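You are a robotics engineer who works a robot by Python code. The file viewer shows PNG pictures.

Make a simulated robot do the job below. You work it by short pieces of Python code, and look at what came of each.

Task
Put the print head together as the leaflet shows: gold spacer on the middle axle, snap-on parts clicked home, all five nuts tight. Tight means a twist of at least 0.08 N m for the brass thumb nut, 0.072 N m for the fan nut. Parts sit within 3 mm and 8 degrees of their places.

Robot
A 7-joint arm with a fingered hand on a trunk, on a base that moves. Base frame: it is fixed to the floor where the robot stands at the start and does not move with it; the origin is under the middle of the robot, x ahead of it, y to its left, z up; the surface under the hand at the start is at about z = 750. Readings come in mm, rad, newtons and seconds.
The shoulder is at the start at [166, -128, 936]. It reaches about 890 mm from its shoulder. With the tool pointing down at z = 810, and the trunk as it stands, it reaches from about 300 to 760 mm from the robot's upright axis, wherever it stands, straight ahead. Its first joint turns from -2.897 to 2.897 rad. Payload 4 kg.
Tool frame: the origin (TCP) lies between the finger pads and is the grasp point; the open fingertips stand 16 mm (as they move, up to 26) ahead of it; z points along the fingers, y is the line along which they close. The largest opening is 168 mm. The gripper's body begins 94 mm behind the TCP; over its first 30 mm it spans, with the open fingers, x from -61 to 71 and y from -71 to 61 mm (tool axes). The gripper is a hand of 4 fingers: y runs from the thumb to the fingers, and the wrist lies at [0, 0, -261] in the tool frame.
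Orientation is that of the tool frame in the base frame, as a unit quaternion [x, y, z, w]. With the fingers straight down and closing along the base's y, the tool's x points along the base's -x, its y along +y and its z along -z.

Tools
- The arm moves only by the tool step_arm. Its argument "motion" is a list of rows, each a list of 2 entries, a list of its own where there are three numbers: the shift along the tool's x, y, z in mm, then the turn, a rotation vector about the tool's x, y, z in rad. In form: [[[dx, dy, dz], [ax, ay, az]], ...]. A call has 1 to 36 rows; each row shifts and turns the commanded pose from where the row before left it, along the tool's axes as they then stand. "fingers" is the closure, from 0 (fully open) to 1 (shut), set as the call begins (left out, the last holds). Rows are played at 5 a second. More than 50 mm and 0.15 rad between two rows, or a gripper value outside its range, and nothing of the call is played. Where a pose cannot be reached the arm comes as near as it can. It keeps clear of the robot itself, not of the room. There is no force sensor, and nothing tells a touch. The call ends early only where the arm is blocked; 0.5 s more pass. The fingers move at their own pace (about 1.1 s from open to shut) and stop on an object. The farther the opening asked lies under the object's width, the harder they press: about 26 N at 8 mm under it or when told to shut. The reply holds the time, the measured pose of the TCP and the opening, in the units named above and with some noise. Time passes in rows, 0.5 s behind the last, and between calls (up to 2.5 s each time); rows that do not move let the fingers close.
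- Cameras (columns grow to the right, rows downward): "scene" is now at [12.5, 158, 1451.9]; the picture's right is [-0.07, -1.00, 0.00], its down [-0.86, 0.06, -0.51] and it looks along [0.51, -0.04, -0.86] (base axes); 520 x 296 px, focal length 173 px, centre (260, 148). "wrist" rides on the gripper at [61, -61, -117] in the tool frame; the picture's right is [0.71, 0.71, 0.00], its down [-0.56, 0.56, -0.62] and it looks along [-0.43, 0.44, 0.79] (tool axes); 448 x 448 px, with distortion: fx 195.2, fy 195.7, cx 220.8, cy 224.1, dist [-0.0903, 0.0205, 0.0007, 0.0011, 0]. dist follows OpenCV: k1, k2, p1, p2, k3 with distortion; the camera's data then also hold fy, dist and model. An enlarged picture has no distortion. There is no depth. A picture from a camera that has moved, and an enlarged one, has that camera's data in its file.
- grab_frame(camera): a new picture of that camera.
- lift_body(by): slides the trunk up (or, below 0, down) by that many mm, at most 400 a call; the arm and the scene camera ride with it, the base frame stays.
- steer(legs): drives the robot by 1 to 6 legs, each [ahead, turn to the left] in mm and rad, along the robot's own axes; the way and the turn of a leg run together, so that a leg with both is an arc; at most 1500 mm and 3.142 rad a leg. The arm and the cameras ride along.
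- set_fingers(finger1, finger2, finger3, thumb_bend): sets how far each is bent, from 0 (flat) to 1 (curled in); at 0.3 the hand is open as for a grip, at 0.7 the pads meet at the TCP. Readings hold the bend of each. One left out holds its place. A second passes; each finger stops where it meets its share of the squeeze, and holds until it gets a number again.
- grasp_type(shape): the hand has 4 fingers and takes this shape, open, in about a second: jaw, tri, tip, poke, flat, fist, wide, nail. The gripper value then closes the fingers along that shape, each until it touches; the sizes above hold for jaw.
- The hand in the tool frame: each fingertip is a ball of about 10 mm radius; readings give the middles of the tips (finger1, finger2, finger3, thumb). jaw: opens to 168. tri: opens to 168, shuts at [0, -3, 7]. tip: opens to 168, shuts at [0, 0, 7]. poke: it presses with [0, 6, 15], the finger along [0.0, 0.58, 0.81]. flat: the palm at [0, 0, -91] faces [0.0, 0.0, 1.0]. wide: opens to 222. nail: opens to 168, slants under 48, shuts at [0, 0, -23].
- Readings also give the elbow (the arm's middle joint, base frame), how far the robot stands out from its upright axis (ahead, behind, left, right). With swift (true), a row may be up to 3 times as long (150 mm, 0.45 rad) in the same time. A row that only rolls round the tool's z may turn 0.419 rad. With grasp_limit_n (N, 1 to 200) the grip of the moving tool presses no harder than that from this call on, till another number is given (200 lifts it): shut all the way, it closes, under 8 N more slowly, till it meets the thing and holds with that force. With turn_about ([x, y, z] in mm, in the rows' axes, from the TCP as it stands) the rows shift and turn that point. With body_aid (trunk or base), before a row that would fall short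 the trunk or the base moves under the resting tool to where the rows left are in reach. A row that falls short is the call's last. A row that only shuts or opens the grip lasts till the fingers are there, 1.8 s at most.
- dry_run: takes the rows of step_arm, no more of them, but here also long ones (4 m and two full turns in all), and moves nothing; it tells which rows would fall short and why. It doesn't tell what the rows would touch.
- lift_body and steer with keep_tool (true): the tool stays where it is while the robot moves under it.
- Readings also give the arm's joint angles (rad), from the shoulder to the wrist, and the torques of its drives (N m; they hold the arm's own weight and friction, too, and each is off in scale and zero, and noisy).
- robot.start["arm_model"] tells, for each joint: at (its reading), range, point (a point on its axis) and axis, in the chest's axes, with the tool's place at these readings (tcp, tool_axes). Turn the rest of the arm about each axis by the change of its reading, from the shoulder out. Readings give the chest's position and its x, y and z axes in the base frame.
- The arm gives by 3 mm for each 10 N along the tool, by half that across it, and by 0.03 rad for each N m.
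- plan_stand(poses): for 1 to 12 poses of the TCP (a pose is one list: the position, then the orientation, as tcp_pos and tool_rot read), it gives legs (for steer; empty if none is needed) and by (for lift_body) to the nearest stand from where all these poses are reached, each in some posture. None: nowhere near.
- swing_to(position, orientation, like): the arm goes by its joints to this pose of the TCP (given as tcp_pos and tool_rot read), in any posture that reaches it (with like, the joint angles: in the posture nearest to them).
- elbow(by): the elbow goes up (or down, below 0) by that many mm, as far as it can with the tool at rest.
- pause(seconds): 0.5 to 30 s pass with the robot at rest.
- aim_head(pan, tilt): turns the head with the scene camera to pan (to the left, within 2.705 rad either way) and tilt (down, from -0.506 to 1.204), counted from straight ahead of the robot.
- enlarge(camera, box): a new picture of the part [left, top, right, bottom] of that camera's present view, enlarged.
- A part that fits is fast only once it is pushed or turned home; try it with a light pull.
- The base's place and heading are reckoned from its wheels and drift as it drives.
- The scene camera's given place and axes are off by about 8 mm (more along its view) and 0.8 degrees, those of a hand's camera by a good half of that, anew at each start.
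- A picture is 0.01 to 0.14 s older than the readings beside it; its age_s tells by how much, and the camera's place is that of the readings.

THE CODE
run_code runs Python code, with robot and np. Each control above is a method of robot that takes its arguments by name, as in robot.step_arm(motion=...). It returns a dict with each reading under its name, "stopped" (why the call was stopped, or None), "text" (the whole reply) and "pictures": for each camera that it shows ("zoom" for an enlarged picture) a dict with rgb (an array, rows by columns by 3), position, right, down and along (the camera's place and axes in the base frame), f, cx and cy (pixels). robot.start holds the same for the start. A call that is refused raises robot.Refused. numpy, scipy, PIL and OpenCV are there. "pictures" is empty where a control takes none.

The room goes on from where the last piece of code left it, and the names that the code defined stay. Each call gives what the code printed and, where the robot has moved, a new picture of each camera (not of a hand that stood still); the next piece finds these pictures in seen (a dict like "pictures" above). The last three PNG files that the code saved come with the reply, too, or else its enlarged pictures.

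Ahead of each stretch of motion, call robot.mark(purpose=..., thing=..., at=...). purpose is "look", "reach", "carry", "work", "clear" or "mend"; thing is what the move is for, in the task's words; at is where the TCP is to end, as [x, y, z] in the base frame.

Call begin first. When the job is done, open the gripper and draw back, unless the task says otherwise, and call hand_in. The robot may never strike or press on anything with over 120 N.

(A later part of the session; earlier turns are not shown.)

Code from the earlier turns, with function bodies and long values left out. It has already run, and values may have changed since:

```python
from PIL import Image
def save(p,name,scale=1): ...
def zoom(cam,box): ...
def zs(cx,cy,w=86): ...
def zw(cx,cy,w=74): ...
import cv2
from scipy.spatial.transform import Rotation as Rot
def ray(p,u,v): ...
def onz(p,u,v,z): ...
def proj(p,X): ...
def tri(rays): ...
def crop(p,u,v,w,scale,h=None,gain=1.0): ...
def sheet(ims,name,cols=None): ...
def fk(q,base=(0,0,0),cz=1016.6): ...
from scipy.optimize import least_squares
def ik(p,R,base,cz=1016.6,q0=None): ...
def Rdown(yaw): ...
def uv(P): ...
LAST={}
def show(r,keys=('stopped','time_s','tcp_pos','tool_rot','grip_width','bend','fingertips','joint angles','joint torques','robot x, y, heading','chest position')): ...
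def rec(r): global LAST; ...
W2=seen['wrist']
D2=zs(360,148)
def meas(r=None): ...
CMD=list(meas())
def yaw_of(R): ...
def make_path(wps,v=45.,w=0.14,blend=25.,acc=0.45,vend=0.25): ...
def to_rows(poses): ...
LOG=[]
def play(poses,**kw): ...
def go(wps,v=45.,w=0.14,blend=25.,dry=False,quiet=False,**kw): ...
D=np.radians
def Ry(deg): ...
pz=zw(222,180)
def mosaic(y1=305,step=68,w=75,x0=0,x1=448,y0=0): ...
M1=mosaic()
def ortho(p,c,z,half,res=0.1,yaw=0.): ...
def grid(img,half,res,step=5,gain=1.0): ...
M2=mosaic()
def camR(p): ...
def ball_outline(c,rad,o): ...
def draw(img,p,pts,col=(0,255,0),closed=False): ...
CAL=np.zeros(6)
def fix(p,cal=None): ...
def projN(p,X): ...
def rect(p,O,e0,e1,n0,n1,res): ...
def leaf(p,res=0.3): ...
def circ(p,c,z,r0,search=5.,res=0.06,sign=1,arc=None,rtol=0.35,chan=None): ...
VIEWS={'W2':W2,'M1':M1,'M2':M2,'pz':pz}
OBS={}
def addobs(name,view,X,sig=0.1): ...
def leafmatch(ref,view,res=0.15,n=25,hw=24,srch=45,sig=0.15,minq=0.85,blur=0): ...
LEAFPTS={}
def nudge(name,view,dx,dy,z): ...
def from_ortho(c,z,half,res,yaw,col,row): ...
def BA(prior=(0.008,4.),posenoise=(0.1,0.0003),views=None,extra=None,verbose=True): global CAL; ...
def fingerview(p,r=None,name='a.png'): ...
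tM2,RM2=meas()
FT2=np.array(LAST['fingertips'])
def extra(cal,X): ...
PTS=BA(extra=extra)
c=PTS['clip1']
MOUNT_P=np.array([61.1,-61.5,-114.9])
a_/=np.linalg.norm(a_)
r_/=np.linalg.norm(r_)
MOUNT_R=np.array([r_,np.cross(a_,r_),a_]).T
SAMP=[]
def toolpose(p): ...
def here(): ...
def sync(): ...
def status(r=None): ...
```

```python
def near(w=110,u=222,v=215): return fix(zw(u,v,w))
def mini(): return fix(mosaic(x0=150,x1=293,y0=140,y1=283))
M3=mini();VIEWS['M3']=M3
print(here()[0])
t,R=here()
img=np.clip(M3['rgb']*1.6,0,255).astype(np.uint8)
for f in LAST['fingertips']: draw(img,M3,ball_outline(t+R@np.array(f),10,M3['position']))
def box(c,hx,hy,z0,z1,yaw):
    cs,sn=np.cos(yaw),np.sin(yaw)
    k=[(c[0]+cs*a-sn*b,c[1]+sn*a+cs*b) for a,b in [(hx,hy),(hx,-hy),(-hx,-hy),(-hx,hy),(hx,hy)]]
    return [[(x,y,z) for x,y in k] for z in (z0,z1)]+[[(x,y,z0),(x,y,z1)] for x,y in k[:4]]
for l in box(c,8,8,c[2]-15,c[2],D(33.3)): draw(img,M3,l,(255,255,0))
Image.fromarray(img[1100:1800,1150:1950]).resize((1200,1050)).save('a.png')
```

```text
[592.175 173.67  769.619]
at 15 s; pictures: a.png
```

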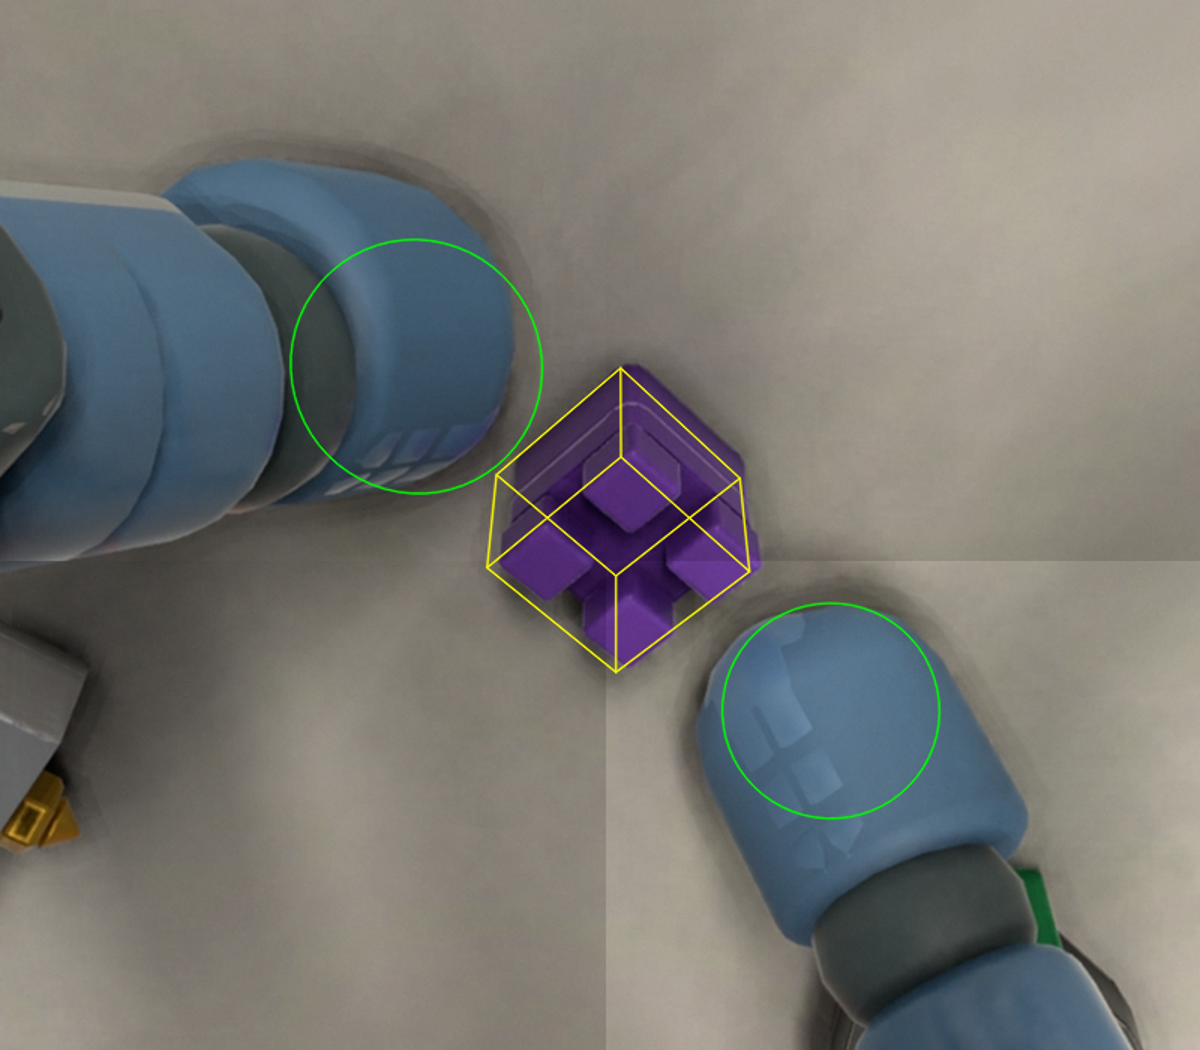

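```python
M3=mosaic();VIEWS['M3']=M3
def fkread(r):
    p,R,_=fk(np.array(r['joint angles']),(0,0,0),0);Rc=np.array(r['chest axes']).T
    return Rc@p+np.array(r['chest position']),Rc@R
for nm,r,p in [('start',robot.start,robot.start['pictures']['wrist']),('M3',LAST,M3)]:
    a,Ra=meas(r);b,Rb=toolpose(p);f_,Rf=fkread(r)
    print(nm,'read',a,'cam',b,'fk',f_,'rot cam-read',1000*Rot.from_matrix(Rb@Ra.T).as_rotvec(),'fk-read',1000*Rot.from_matrix(Rf@Ra.T).as_rotvec())
for l,p in zip(LOG,(M1,M2,M3)):
    a,Ra=l[3];b,Rb=toolpose(p);pp,RR,_=fk(np.array(l[4]),(0,0,0),0);Rc=np.array(LAST['chest axes']).T;f_=Rc@pp+LAST['chest position'];Rf=Rc@RR
    print('read',a,'cam-read',b-a,'fk-read',f_-a,'rot cam-read',1000*Rot.from_matrix(Rb@Ra.T).as_rotvec(),'fk-read',1000*Rot.from_matrix(Rf@Ra.T).as_rotvec(), 'tilt',1000*Ra[:2,2],1000*Rb[:2,2])
print(LAST['text'])
save(M3,'a.png',0.5)
```

```text
start read [ 377.9  -66.1 1010.2] cam [ 377.098  -65.853 1011.411] fk [ 378.36   -65.887 1011.429] rot cam-read [-0.259 -1.17  -1.521] fk-read [ 1.558 -3.633  2.198]
M3 read [594.3 174.7 768.5] cam [592.175 173.67  769.619] fk [593.961 175.712 768.1  ] rot cam-read [-1.24   0.008 -1.032] fk-read [-0.485  1.163  0.593]
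read [566.9 160.1 901.2] cam-read [-0.723 -0.74   0.502] fk-read [ 0.757  1.042 -1.755] rot cam-read [-0.05   1.358 -3.023] fk-read [-0.849  2.284 -2.359] tilt [ 6.255 -0.919] [ 4.893 -0.986]
read [589.  171.2 808.9] cam-read [-0.267  0.056 -0.007] fk-read [ 0.74   1.947 -0.509] rot cam-read [0.538 1.721 0.932] fk-read [1.321 1.083 4.872] tilt [ 3.053 -3.267] [ 1.335 -2.727]
read [594.3 174.7 768.5] cam-read [-2.125 -1.03   1.119] fk-read [-0.339  1.012 -0.4  ] rot cam-read [-1.24   0.008 -1.032] fk-read [-0.485  1.163  0.593] tilt [2.095 6.902] [2.094 5.661]
time_s: 14.5
tcp_pos: [594.3, 174.7, 768.5]
tool_rot: [-0.289, 0.957, 0.003, 0.002]
grip_width: 31.5
shape: tip
bend: [0.05, 0.63, 0.04, 0.62]
fingertips: [[123.5, -0.3, -12.3], [0.0, 25.1, 7.5], [-123.4, -0.2, -12.9], [-0.6, -25.7, 7.0]]
joint angles: [0.752, -1.148, 0.283, 2.325, -0.007, 0.531, -1.913]
joint torques: [0.44, -0.23, -9.43, -3.76, 0.02, -0.16, -0.06]
elbow: [421.2, 129.9, 1260.5]
joints allow a turn about the tool's z of: [5.061, -1.047]
trunk travel left (down, up): [-500.0, 90.0]
robot x, y, heading: [151.4, 241.7, -0.158]
stands out: [552.0, 262.0, 267.0, 267.0]
chest position: [156.2, 245.5, 1015.4]
chest axes: [[0.9881, -0.154, 0.0], [0.154, 0.9881, 0.0], [0.0, 0.0, 1.0]]
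head pan, tilt: [-0.07, 1.037]
at 15 s; pictures: a.png
```

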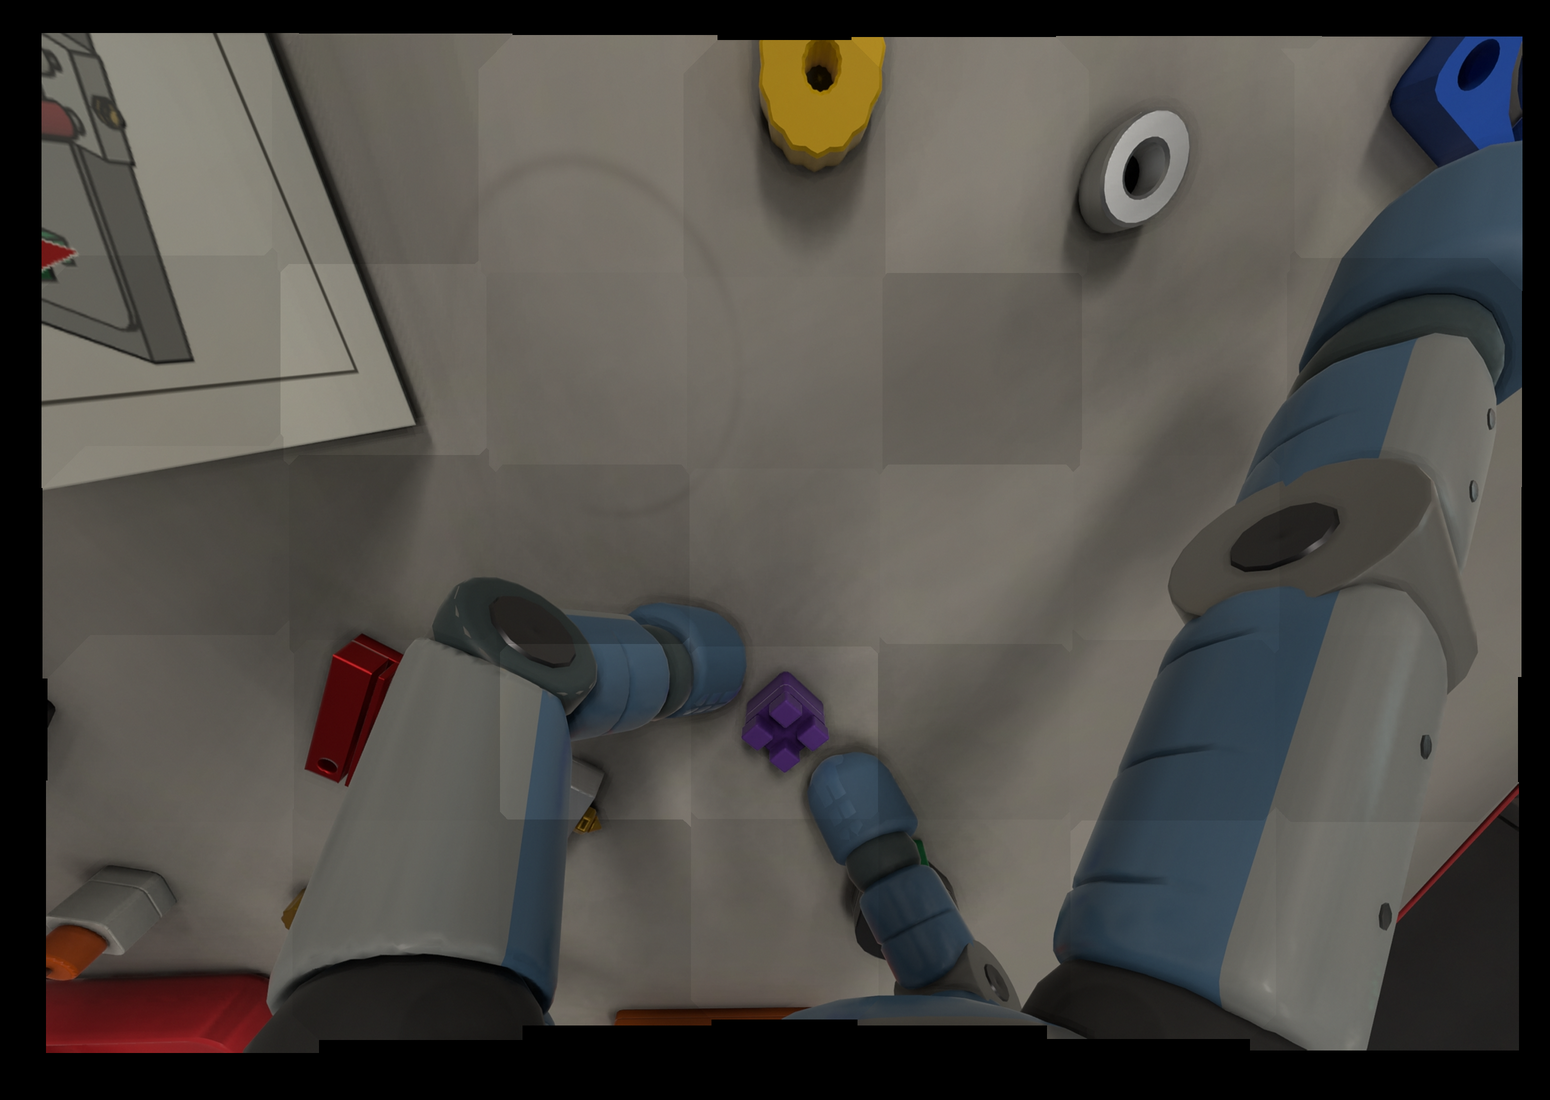

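```python
ims=[]
for name,views,r0,sg,arc in [('spacer1',('M1','M2','M3'),5.85,-1,None),('gh1',('M3',),2.33,1,None)]:
    for v in views:
        X,r,rms,im=circ(fix(VIEWS[v]),PTS[name],PTS[name][2],r0,search=2,sign=sg);print(name,v,X,r,rms);ims.append(im);addobs(name,v,X)
leafmatch('M1','M3',minq=0.75)
LEAFPTS.pop('L_M2',None);leafmatch('M2','M3');leafmatch('M2','M1')
c=PTS['clip1']
ims2=[grid(ortho(fix(p),c,c[2],15,0.06,D(33.3)),15,0.06,gain=1.8) for p in (M2,M3)]
sheet(ims,'a.png');sheet(ims2,'b.png')
```

```text
spacer1 M1 [520.994  83.937 755.253] 6.128337401453022 0.029440792810658718
spacer1 M2 [521.15   84.118 755.253] 6.134162118388065 0.023512646479427822
spacer1 M3 [518.879  82.681 755.253] 6.1902993354025755 0.02343663478368435
gh1 M3 [472.78   80.624 753.969] 2.2920415182062697 0.06629091313790514
M1 M3 1 median shift [0.454 1.298]
M2 M3 2 median shift [0.377 1.596]
M2 M1 9 median shift [-0.113  0.271]
at 15 s; pictures: a.png, b.png
```

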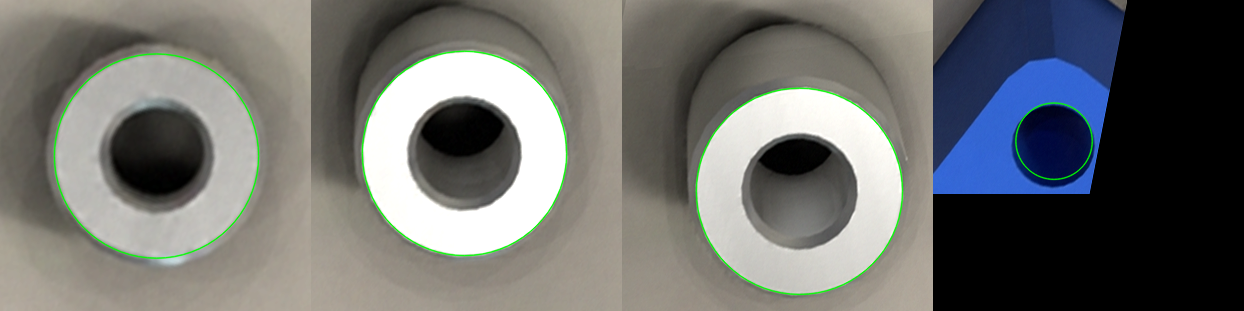

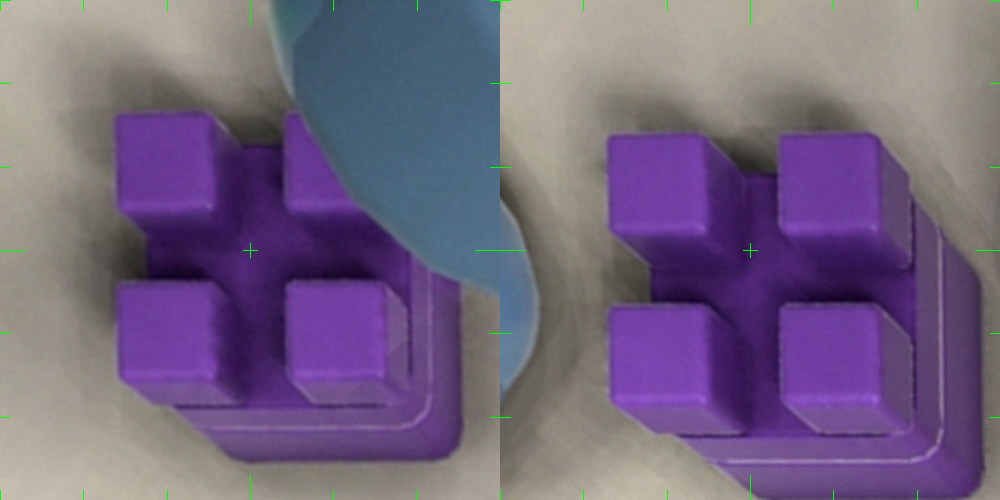

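```python
def sync():
    CMD[0],CMD[1]=meas()
def status(r=None):
    r=r or LAST; p,R=meas(r)
    print('t',r['time_s'],'tcp',p,'err',(p-CMD[0]).round(1),'roterr mrad',(1000*Rot.from_matrix(R@CMD[1].T).as_rotvec()).round(0),'yaw %.1f'%np.degrees(yaw_of(R)),'w',r['grip_width'])
    print('   q',r['joint angles'],'tau',r['joint torques'],'cz',r['chest position'][2],'tips',r['fingertips'][1],r['fingertips'][3])
def grip(f,n=1,**kw):
    r=play([(CMD[0].copy(),CMD[1].copy())]*n,fingers=f,**kw); status(r); return r
def rel(d,dyaw=0): return (CMD[0]+np.array(d,float),Rot.from_euler('z',D(dyaw)).as_matrix()@CMD[1])
grip(1.0,grasp_limit_n=20)
G1=near(75);
robot.mark(purpose='carry',thing='purple clip',at=[490,-70,790])
go([rel((0,0,30))],v=15)
G2=near(75)
sheet([Image.fromarray(np.clip(g['rgb']*1.6,0,255).astype(np.uint8)).resize((700,700)) for g in (G1,G2)],'a.png')
```

```text
t 16.3 tcp [594.3 174.3 768.4] err [-0.2  0.3  0.4] roterr mrad [ 7. -2.  5.] yaw 33.6 w 14.1
   q [0.754, -1.148, 0.283, 2.325, -0.007, 0.531, -1.915] tau [0.13, -0.7, -9.7, -3.45, -0.04, -0.08, -0.04] cz 1015.4 tips [0.2, 14.2, 5.6] [-0.3, -14.2, 4.9]
t 17.6 tcp [592.5 173.7 799.4] err [-2.  -0.3  1.4] roterr mrad [ 7. -2.  5.] yaw 33.6 w 13.5
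   q [0.754, -1.148, 0.182, 2.314, -0.007, 0.642, -1.913] tau [-0.02, -0.28, -8.68, -4.0, -0.07, -0.1, -0.02] cz 1015.4 tips [0.2, 14.2, 5.6] [-0.3, -14.2, 4.9]
at 18 s; pictures: scene, wrist, a.png
```

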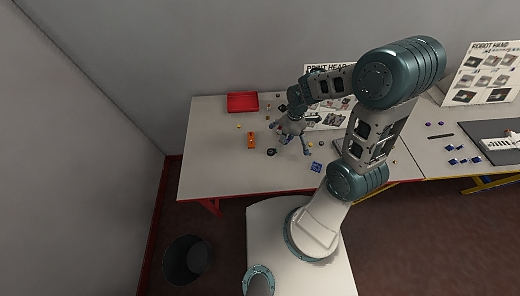

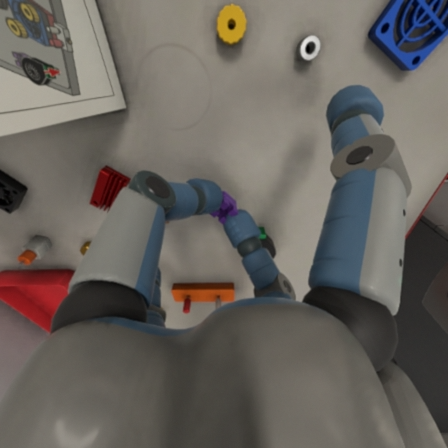

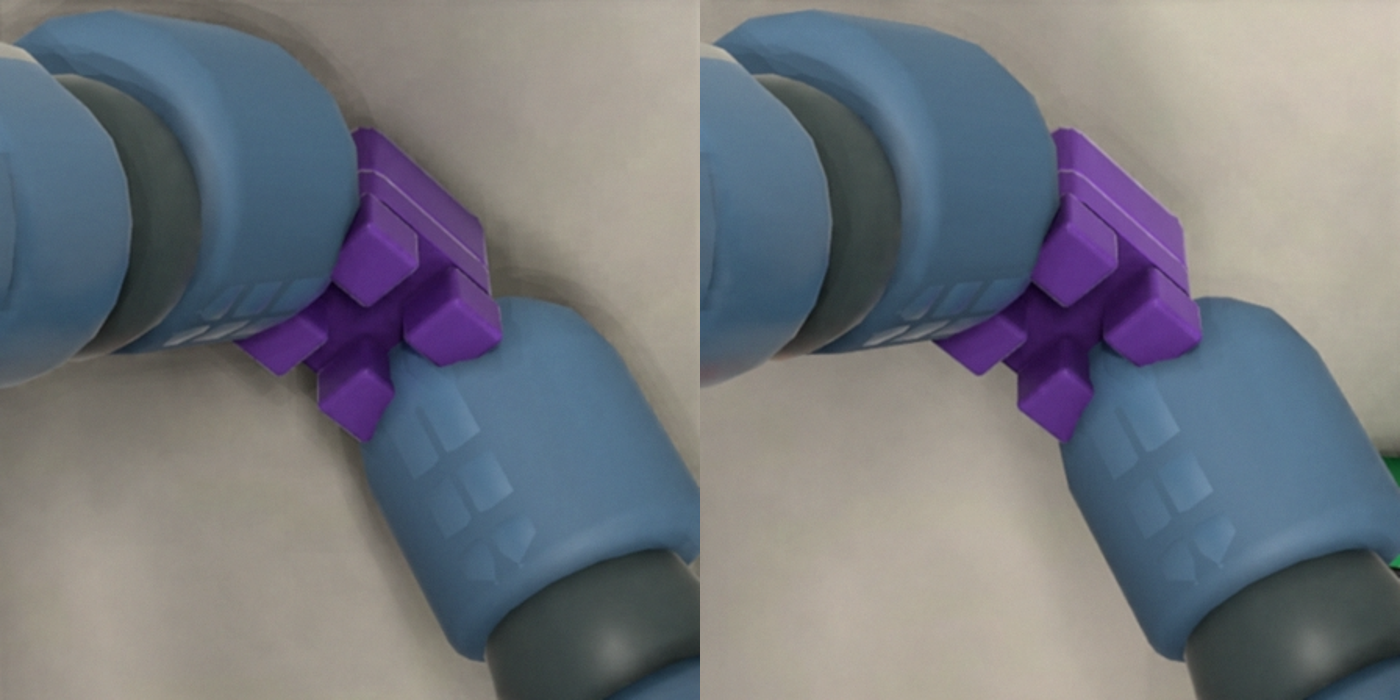

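```python
print(LAST['bend'],LAST['fingertips'])
def intool(p):
    """the same picture with the camera placed in the tool frame, flipped so that z is up: X=-x_tool, Y=y_tool, Z=-z_tool"""
    F=np.diag([-1.,1,-1]);q=dict(p);q.pop('given',None)
    R=F@MOUNT_R;q['position']=F@MOUNT_P;q['right'],q['down'],q['along']=R.T
    return fix(q)
def clip_edges():
    E=[]
    for sx in(-1,1):
        for sy in(-1,1):
            k=[(sx*2,sy*2),(sx*8,sy*2),(sx*8,sy*8),(sx*2,sy*8),(sx*2,sy*2)]
            E.append([(x,y,0) for x,y in k])
    E+=box((0,0),8,8,-15,-9,0)[:2]+[[(x,y,-15),(x,y,0)] for x in(-8,8) for y in(-8,8)]
    return [np.array(e,float) for e in E]
def overlay(p,E,pos,R,scale=2,gain=1.6,col=(255,255,0)):
    img=cv2.resize(np.clip(p['rgb']*gain,0,255).astype(np.uint8),None,fx=scale,fy=scale,interpolation=cv2.INTER_CUBIC)
    for e in E:
        q=(projN(p,np.asarray(e)@R.T+pos)[0]+.5)*scale-.5;cv2.polylines(img,[np.round(q*16).astype(np.int32)],False,col,1,cv2.LINE_AA,4)
    return Image.fromarray(img)
g=intool(G2)
overlay(g,clip_edges(),np.array([0.4,0,-4.7]),np.eye(3)).save('a.png')
grid(ortho(g,(0,0),-4.7,15,0.04),15,0.04,gain=1.6).save('b.png')
```

```text
[0.27, 0.68, 0.25, 0.67] [[98.1, 1.0, 5.0], [0.2, 14.2, 5.6], [-101.3, 0.1, 2.9], [-0.3, -14.2, 4.9]]
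at 18 s; pictures: a.png, b.png
```

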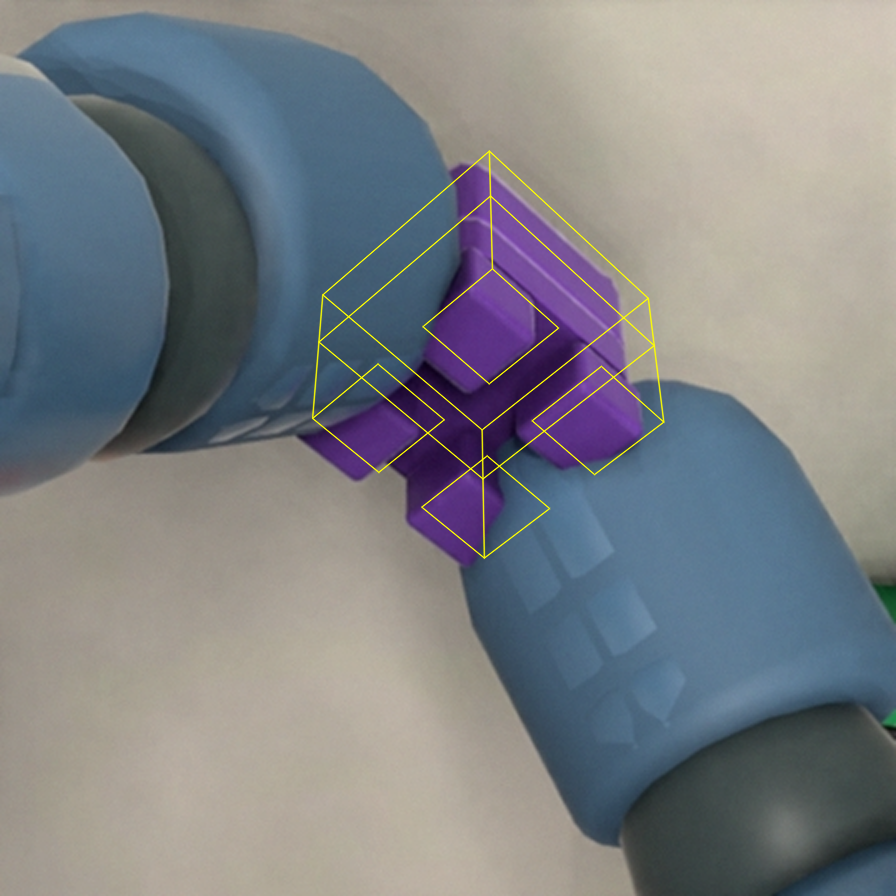

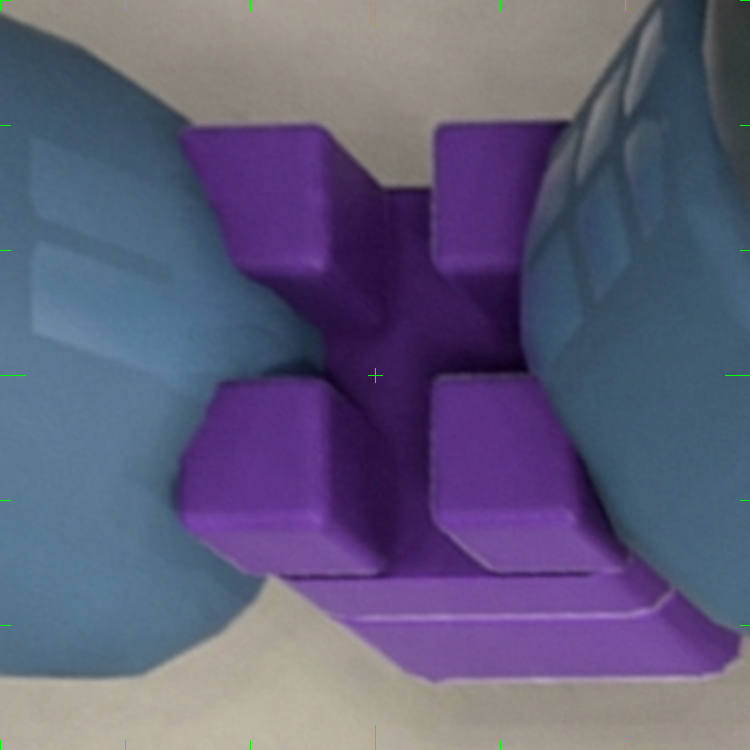

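```python
def onplane(p,u,v,P0,n):
    o,d=ray(p,u,v);return o+d*((np.array(P0)-o)@n)/(d@np.array(n,float))
m=intool(M2)
print('thumb knuckle .63',onplane(m,537*2,635*2,(-13,0,0),np.array([1,0,0])),'neck',onplane(m,680*2,675*2,(-3,0,0),np.array([1,0,0])))
print('f2 knuckle',onplane(m,992*2,975*2,(-13,0,0),np.array([1,0,0])),'neck',onplane(m,880*2,862*2,(-4,0,0),np.array([1,0,0])))
print('f1 knuckle .05',onplane(m,1285*2,537*2,(0,-13,0),np.array([0,1,0])))
w=intool(seen['wrist']);print('thumb knuckle .67',onplane(w,153,188,(-13,0,0),np.array([1,0,0])),'f1 .27',onplane(w,358,155,(0,-13,0),np.array([0,1,0])))
w2=fix(W2)
print('stud L',onz(w2,124,41,772),'axle RL',onz(w2,91,62,798),onz(w2,101,62,770))
for n,u,v,z in [('studL',440,400,772),('studR',836,296,772),('orange',930,448,772),('aL',429,274,769),('aR',686,208,769),('aM',630,348,769),('sB',656,468,769),('cornerBL',240,250,766),('cornerBR',768,118,766),('cornerFR',1043,490,766)]:
    print(n,onz(D2,u/2.5,v/2.5,z))
```

```text
thumb knuckle .63 [-13.    -61.613  48.376] neck [ -3.    -35.879  12.261]
f2 knuckle [-13.     47.889  46.819] neck [-4.    26.187 22.892]
f1 knuckle .05 [-82.469 -13.     54.618]
thumb knuckle .67 [-13.    -56.231  49.532] f1 .27 [-77.039 -13.     49.789]
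stud L [496.417 -73.435 772.   ] axle RL [540.925 -93.606 798.   ] [539.855 -94.318 770.   ]
studL [487.574 -69.391 772.   ]
studR [ 494.486 -205.396  772.   ]
orange [ 440.174 -203.577  772.   ]
aL [531.113 -89.294 769.   ]
aR [ 535.868 -179.806  769.   ]
aM [ 492.851 -136.568  769.   ]
sB [ 453.229 -123.073  769.   ]
cornerBL [553.96  -37.845 766.   ]
cornerBR [ 563.391 -226.31   766.   ]
cornerFR [ 422.145 -233.592  766.   ]
at 18 s; pictures: none, as the robot has not moved
```

```python
sync()
go([((580,150,850),Ry(30)),((496,-73,860),Ry(3))],blend=40); print(LAST['fingertips'])
```

```text
t 20.1 tcp [495.6 -72.6 859.7] err [-0.4  0.4 -0.3] roterr mrad [-4.  4. -2.] yaw 2.9 w 13.9
   q [1.248, -0.894, 0.049, 2.213, 0.009, 0.88, -2.136] tau [-0.16, -0.71, -8.64, -4.63, 0.05, -0.18, -0.06] cz 1015.1 tips [0.2, 14.2, 5.6] [-0.3, -14.2, 4.9]
[[98.1, 1.0, 5.0], [0.2, 14.2, 5.6], [-98.0, 0.0, 5.6], [-0.3, -14.2, 4.9]]
at 20 s; pictures: scene, wrist
```

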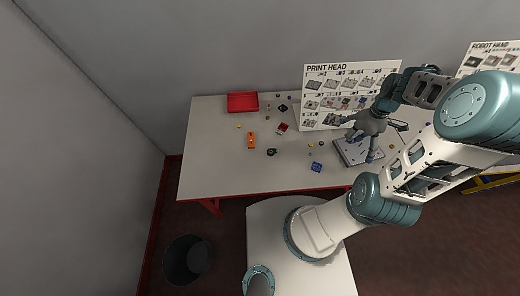

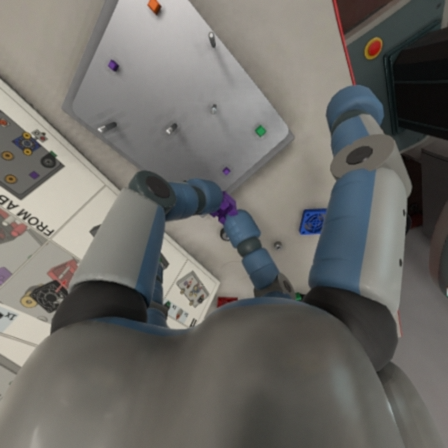

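```python
def withread(p,r=None):
    r=r or LAST;p['read']=meas(r);p['ft']=np.array(r['fingertips']);return p
M4=withread(mosaic());VIEWS['M4']=M4; save(M4,'a.png',0.5); print(toolpose(M4)[0],meas()[0])
```

```text
[495.95  -71.907 861.379] [495.6 -72.6 859.7]
at 20 s; pictures: a.png
```

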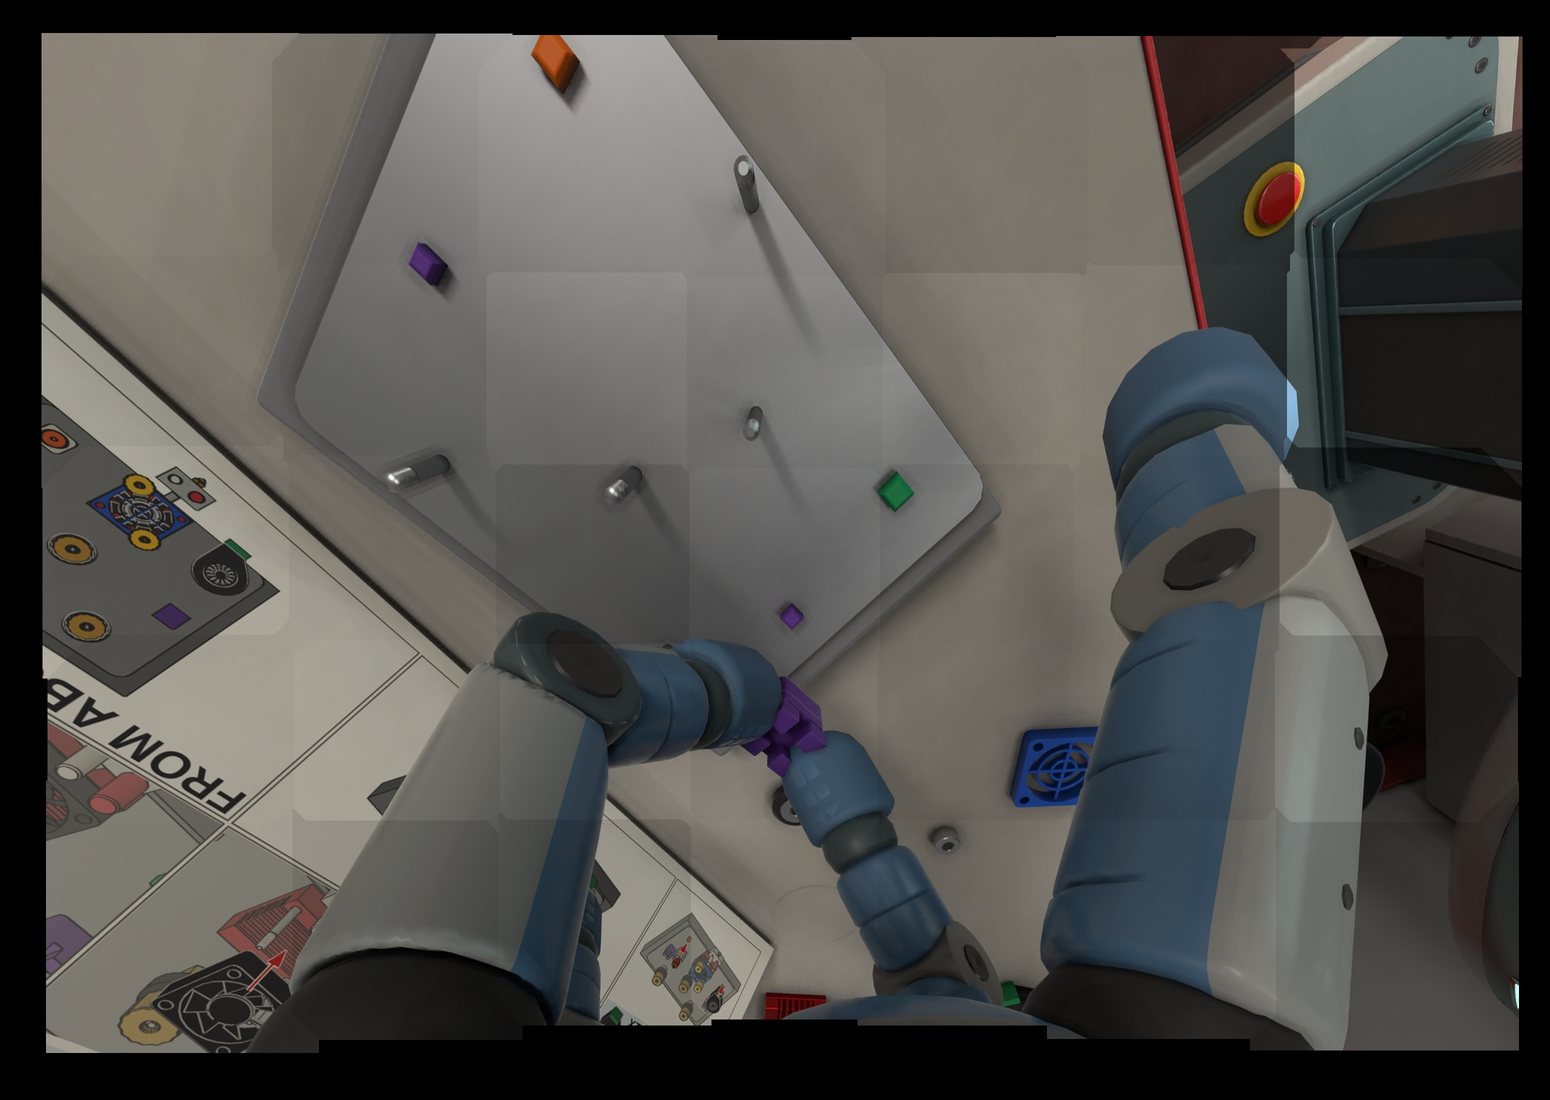

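```python
save(zs(360,80),'a.png',2.5)
m=fix(M4)
grid(ortho(m,(497,-140),769,(80,105),0.15,D(3)),0,0.15,step=10,gain=1.4).save('b.png')
lf=leaf(M4,0.12)
Image.fromarray(np.clip(lf[1750:2550,2200:3300]*1.4,0,255).astype(np.uint8)).save('c.png')
```

```text
at 20 s; pictures: a.png, b.png, c.png
```

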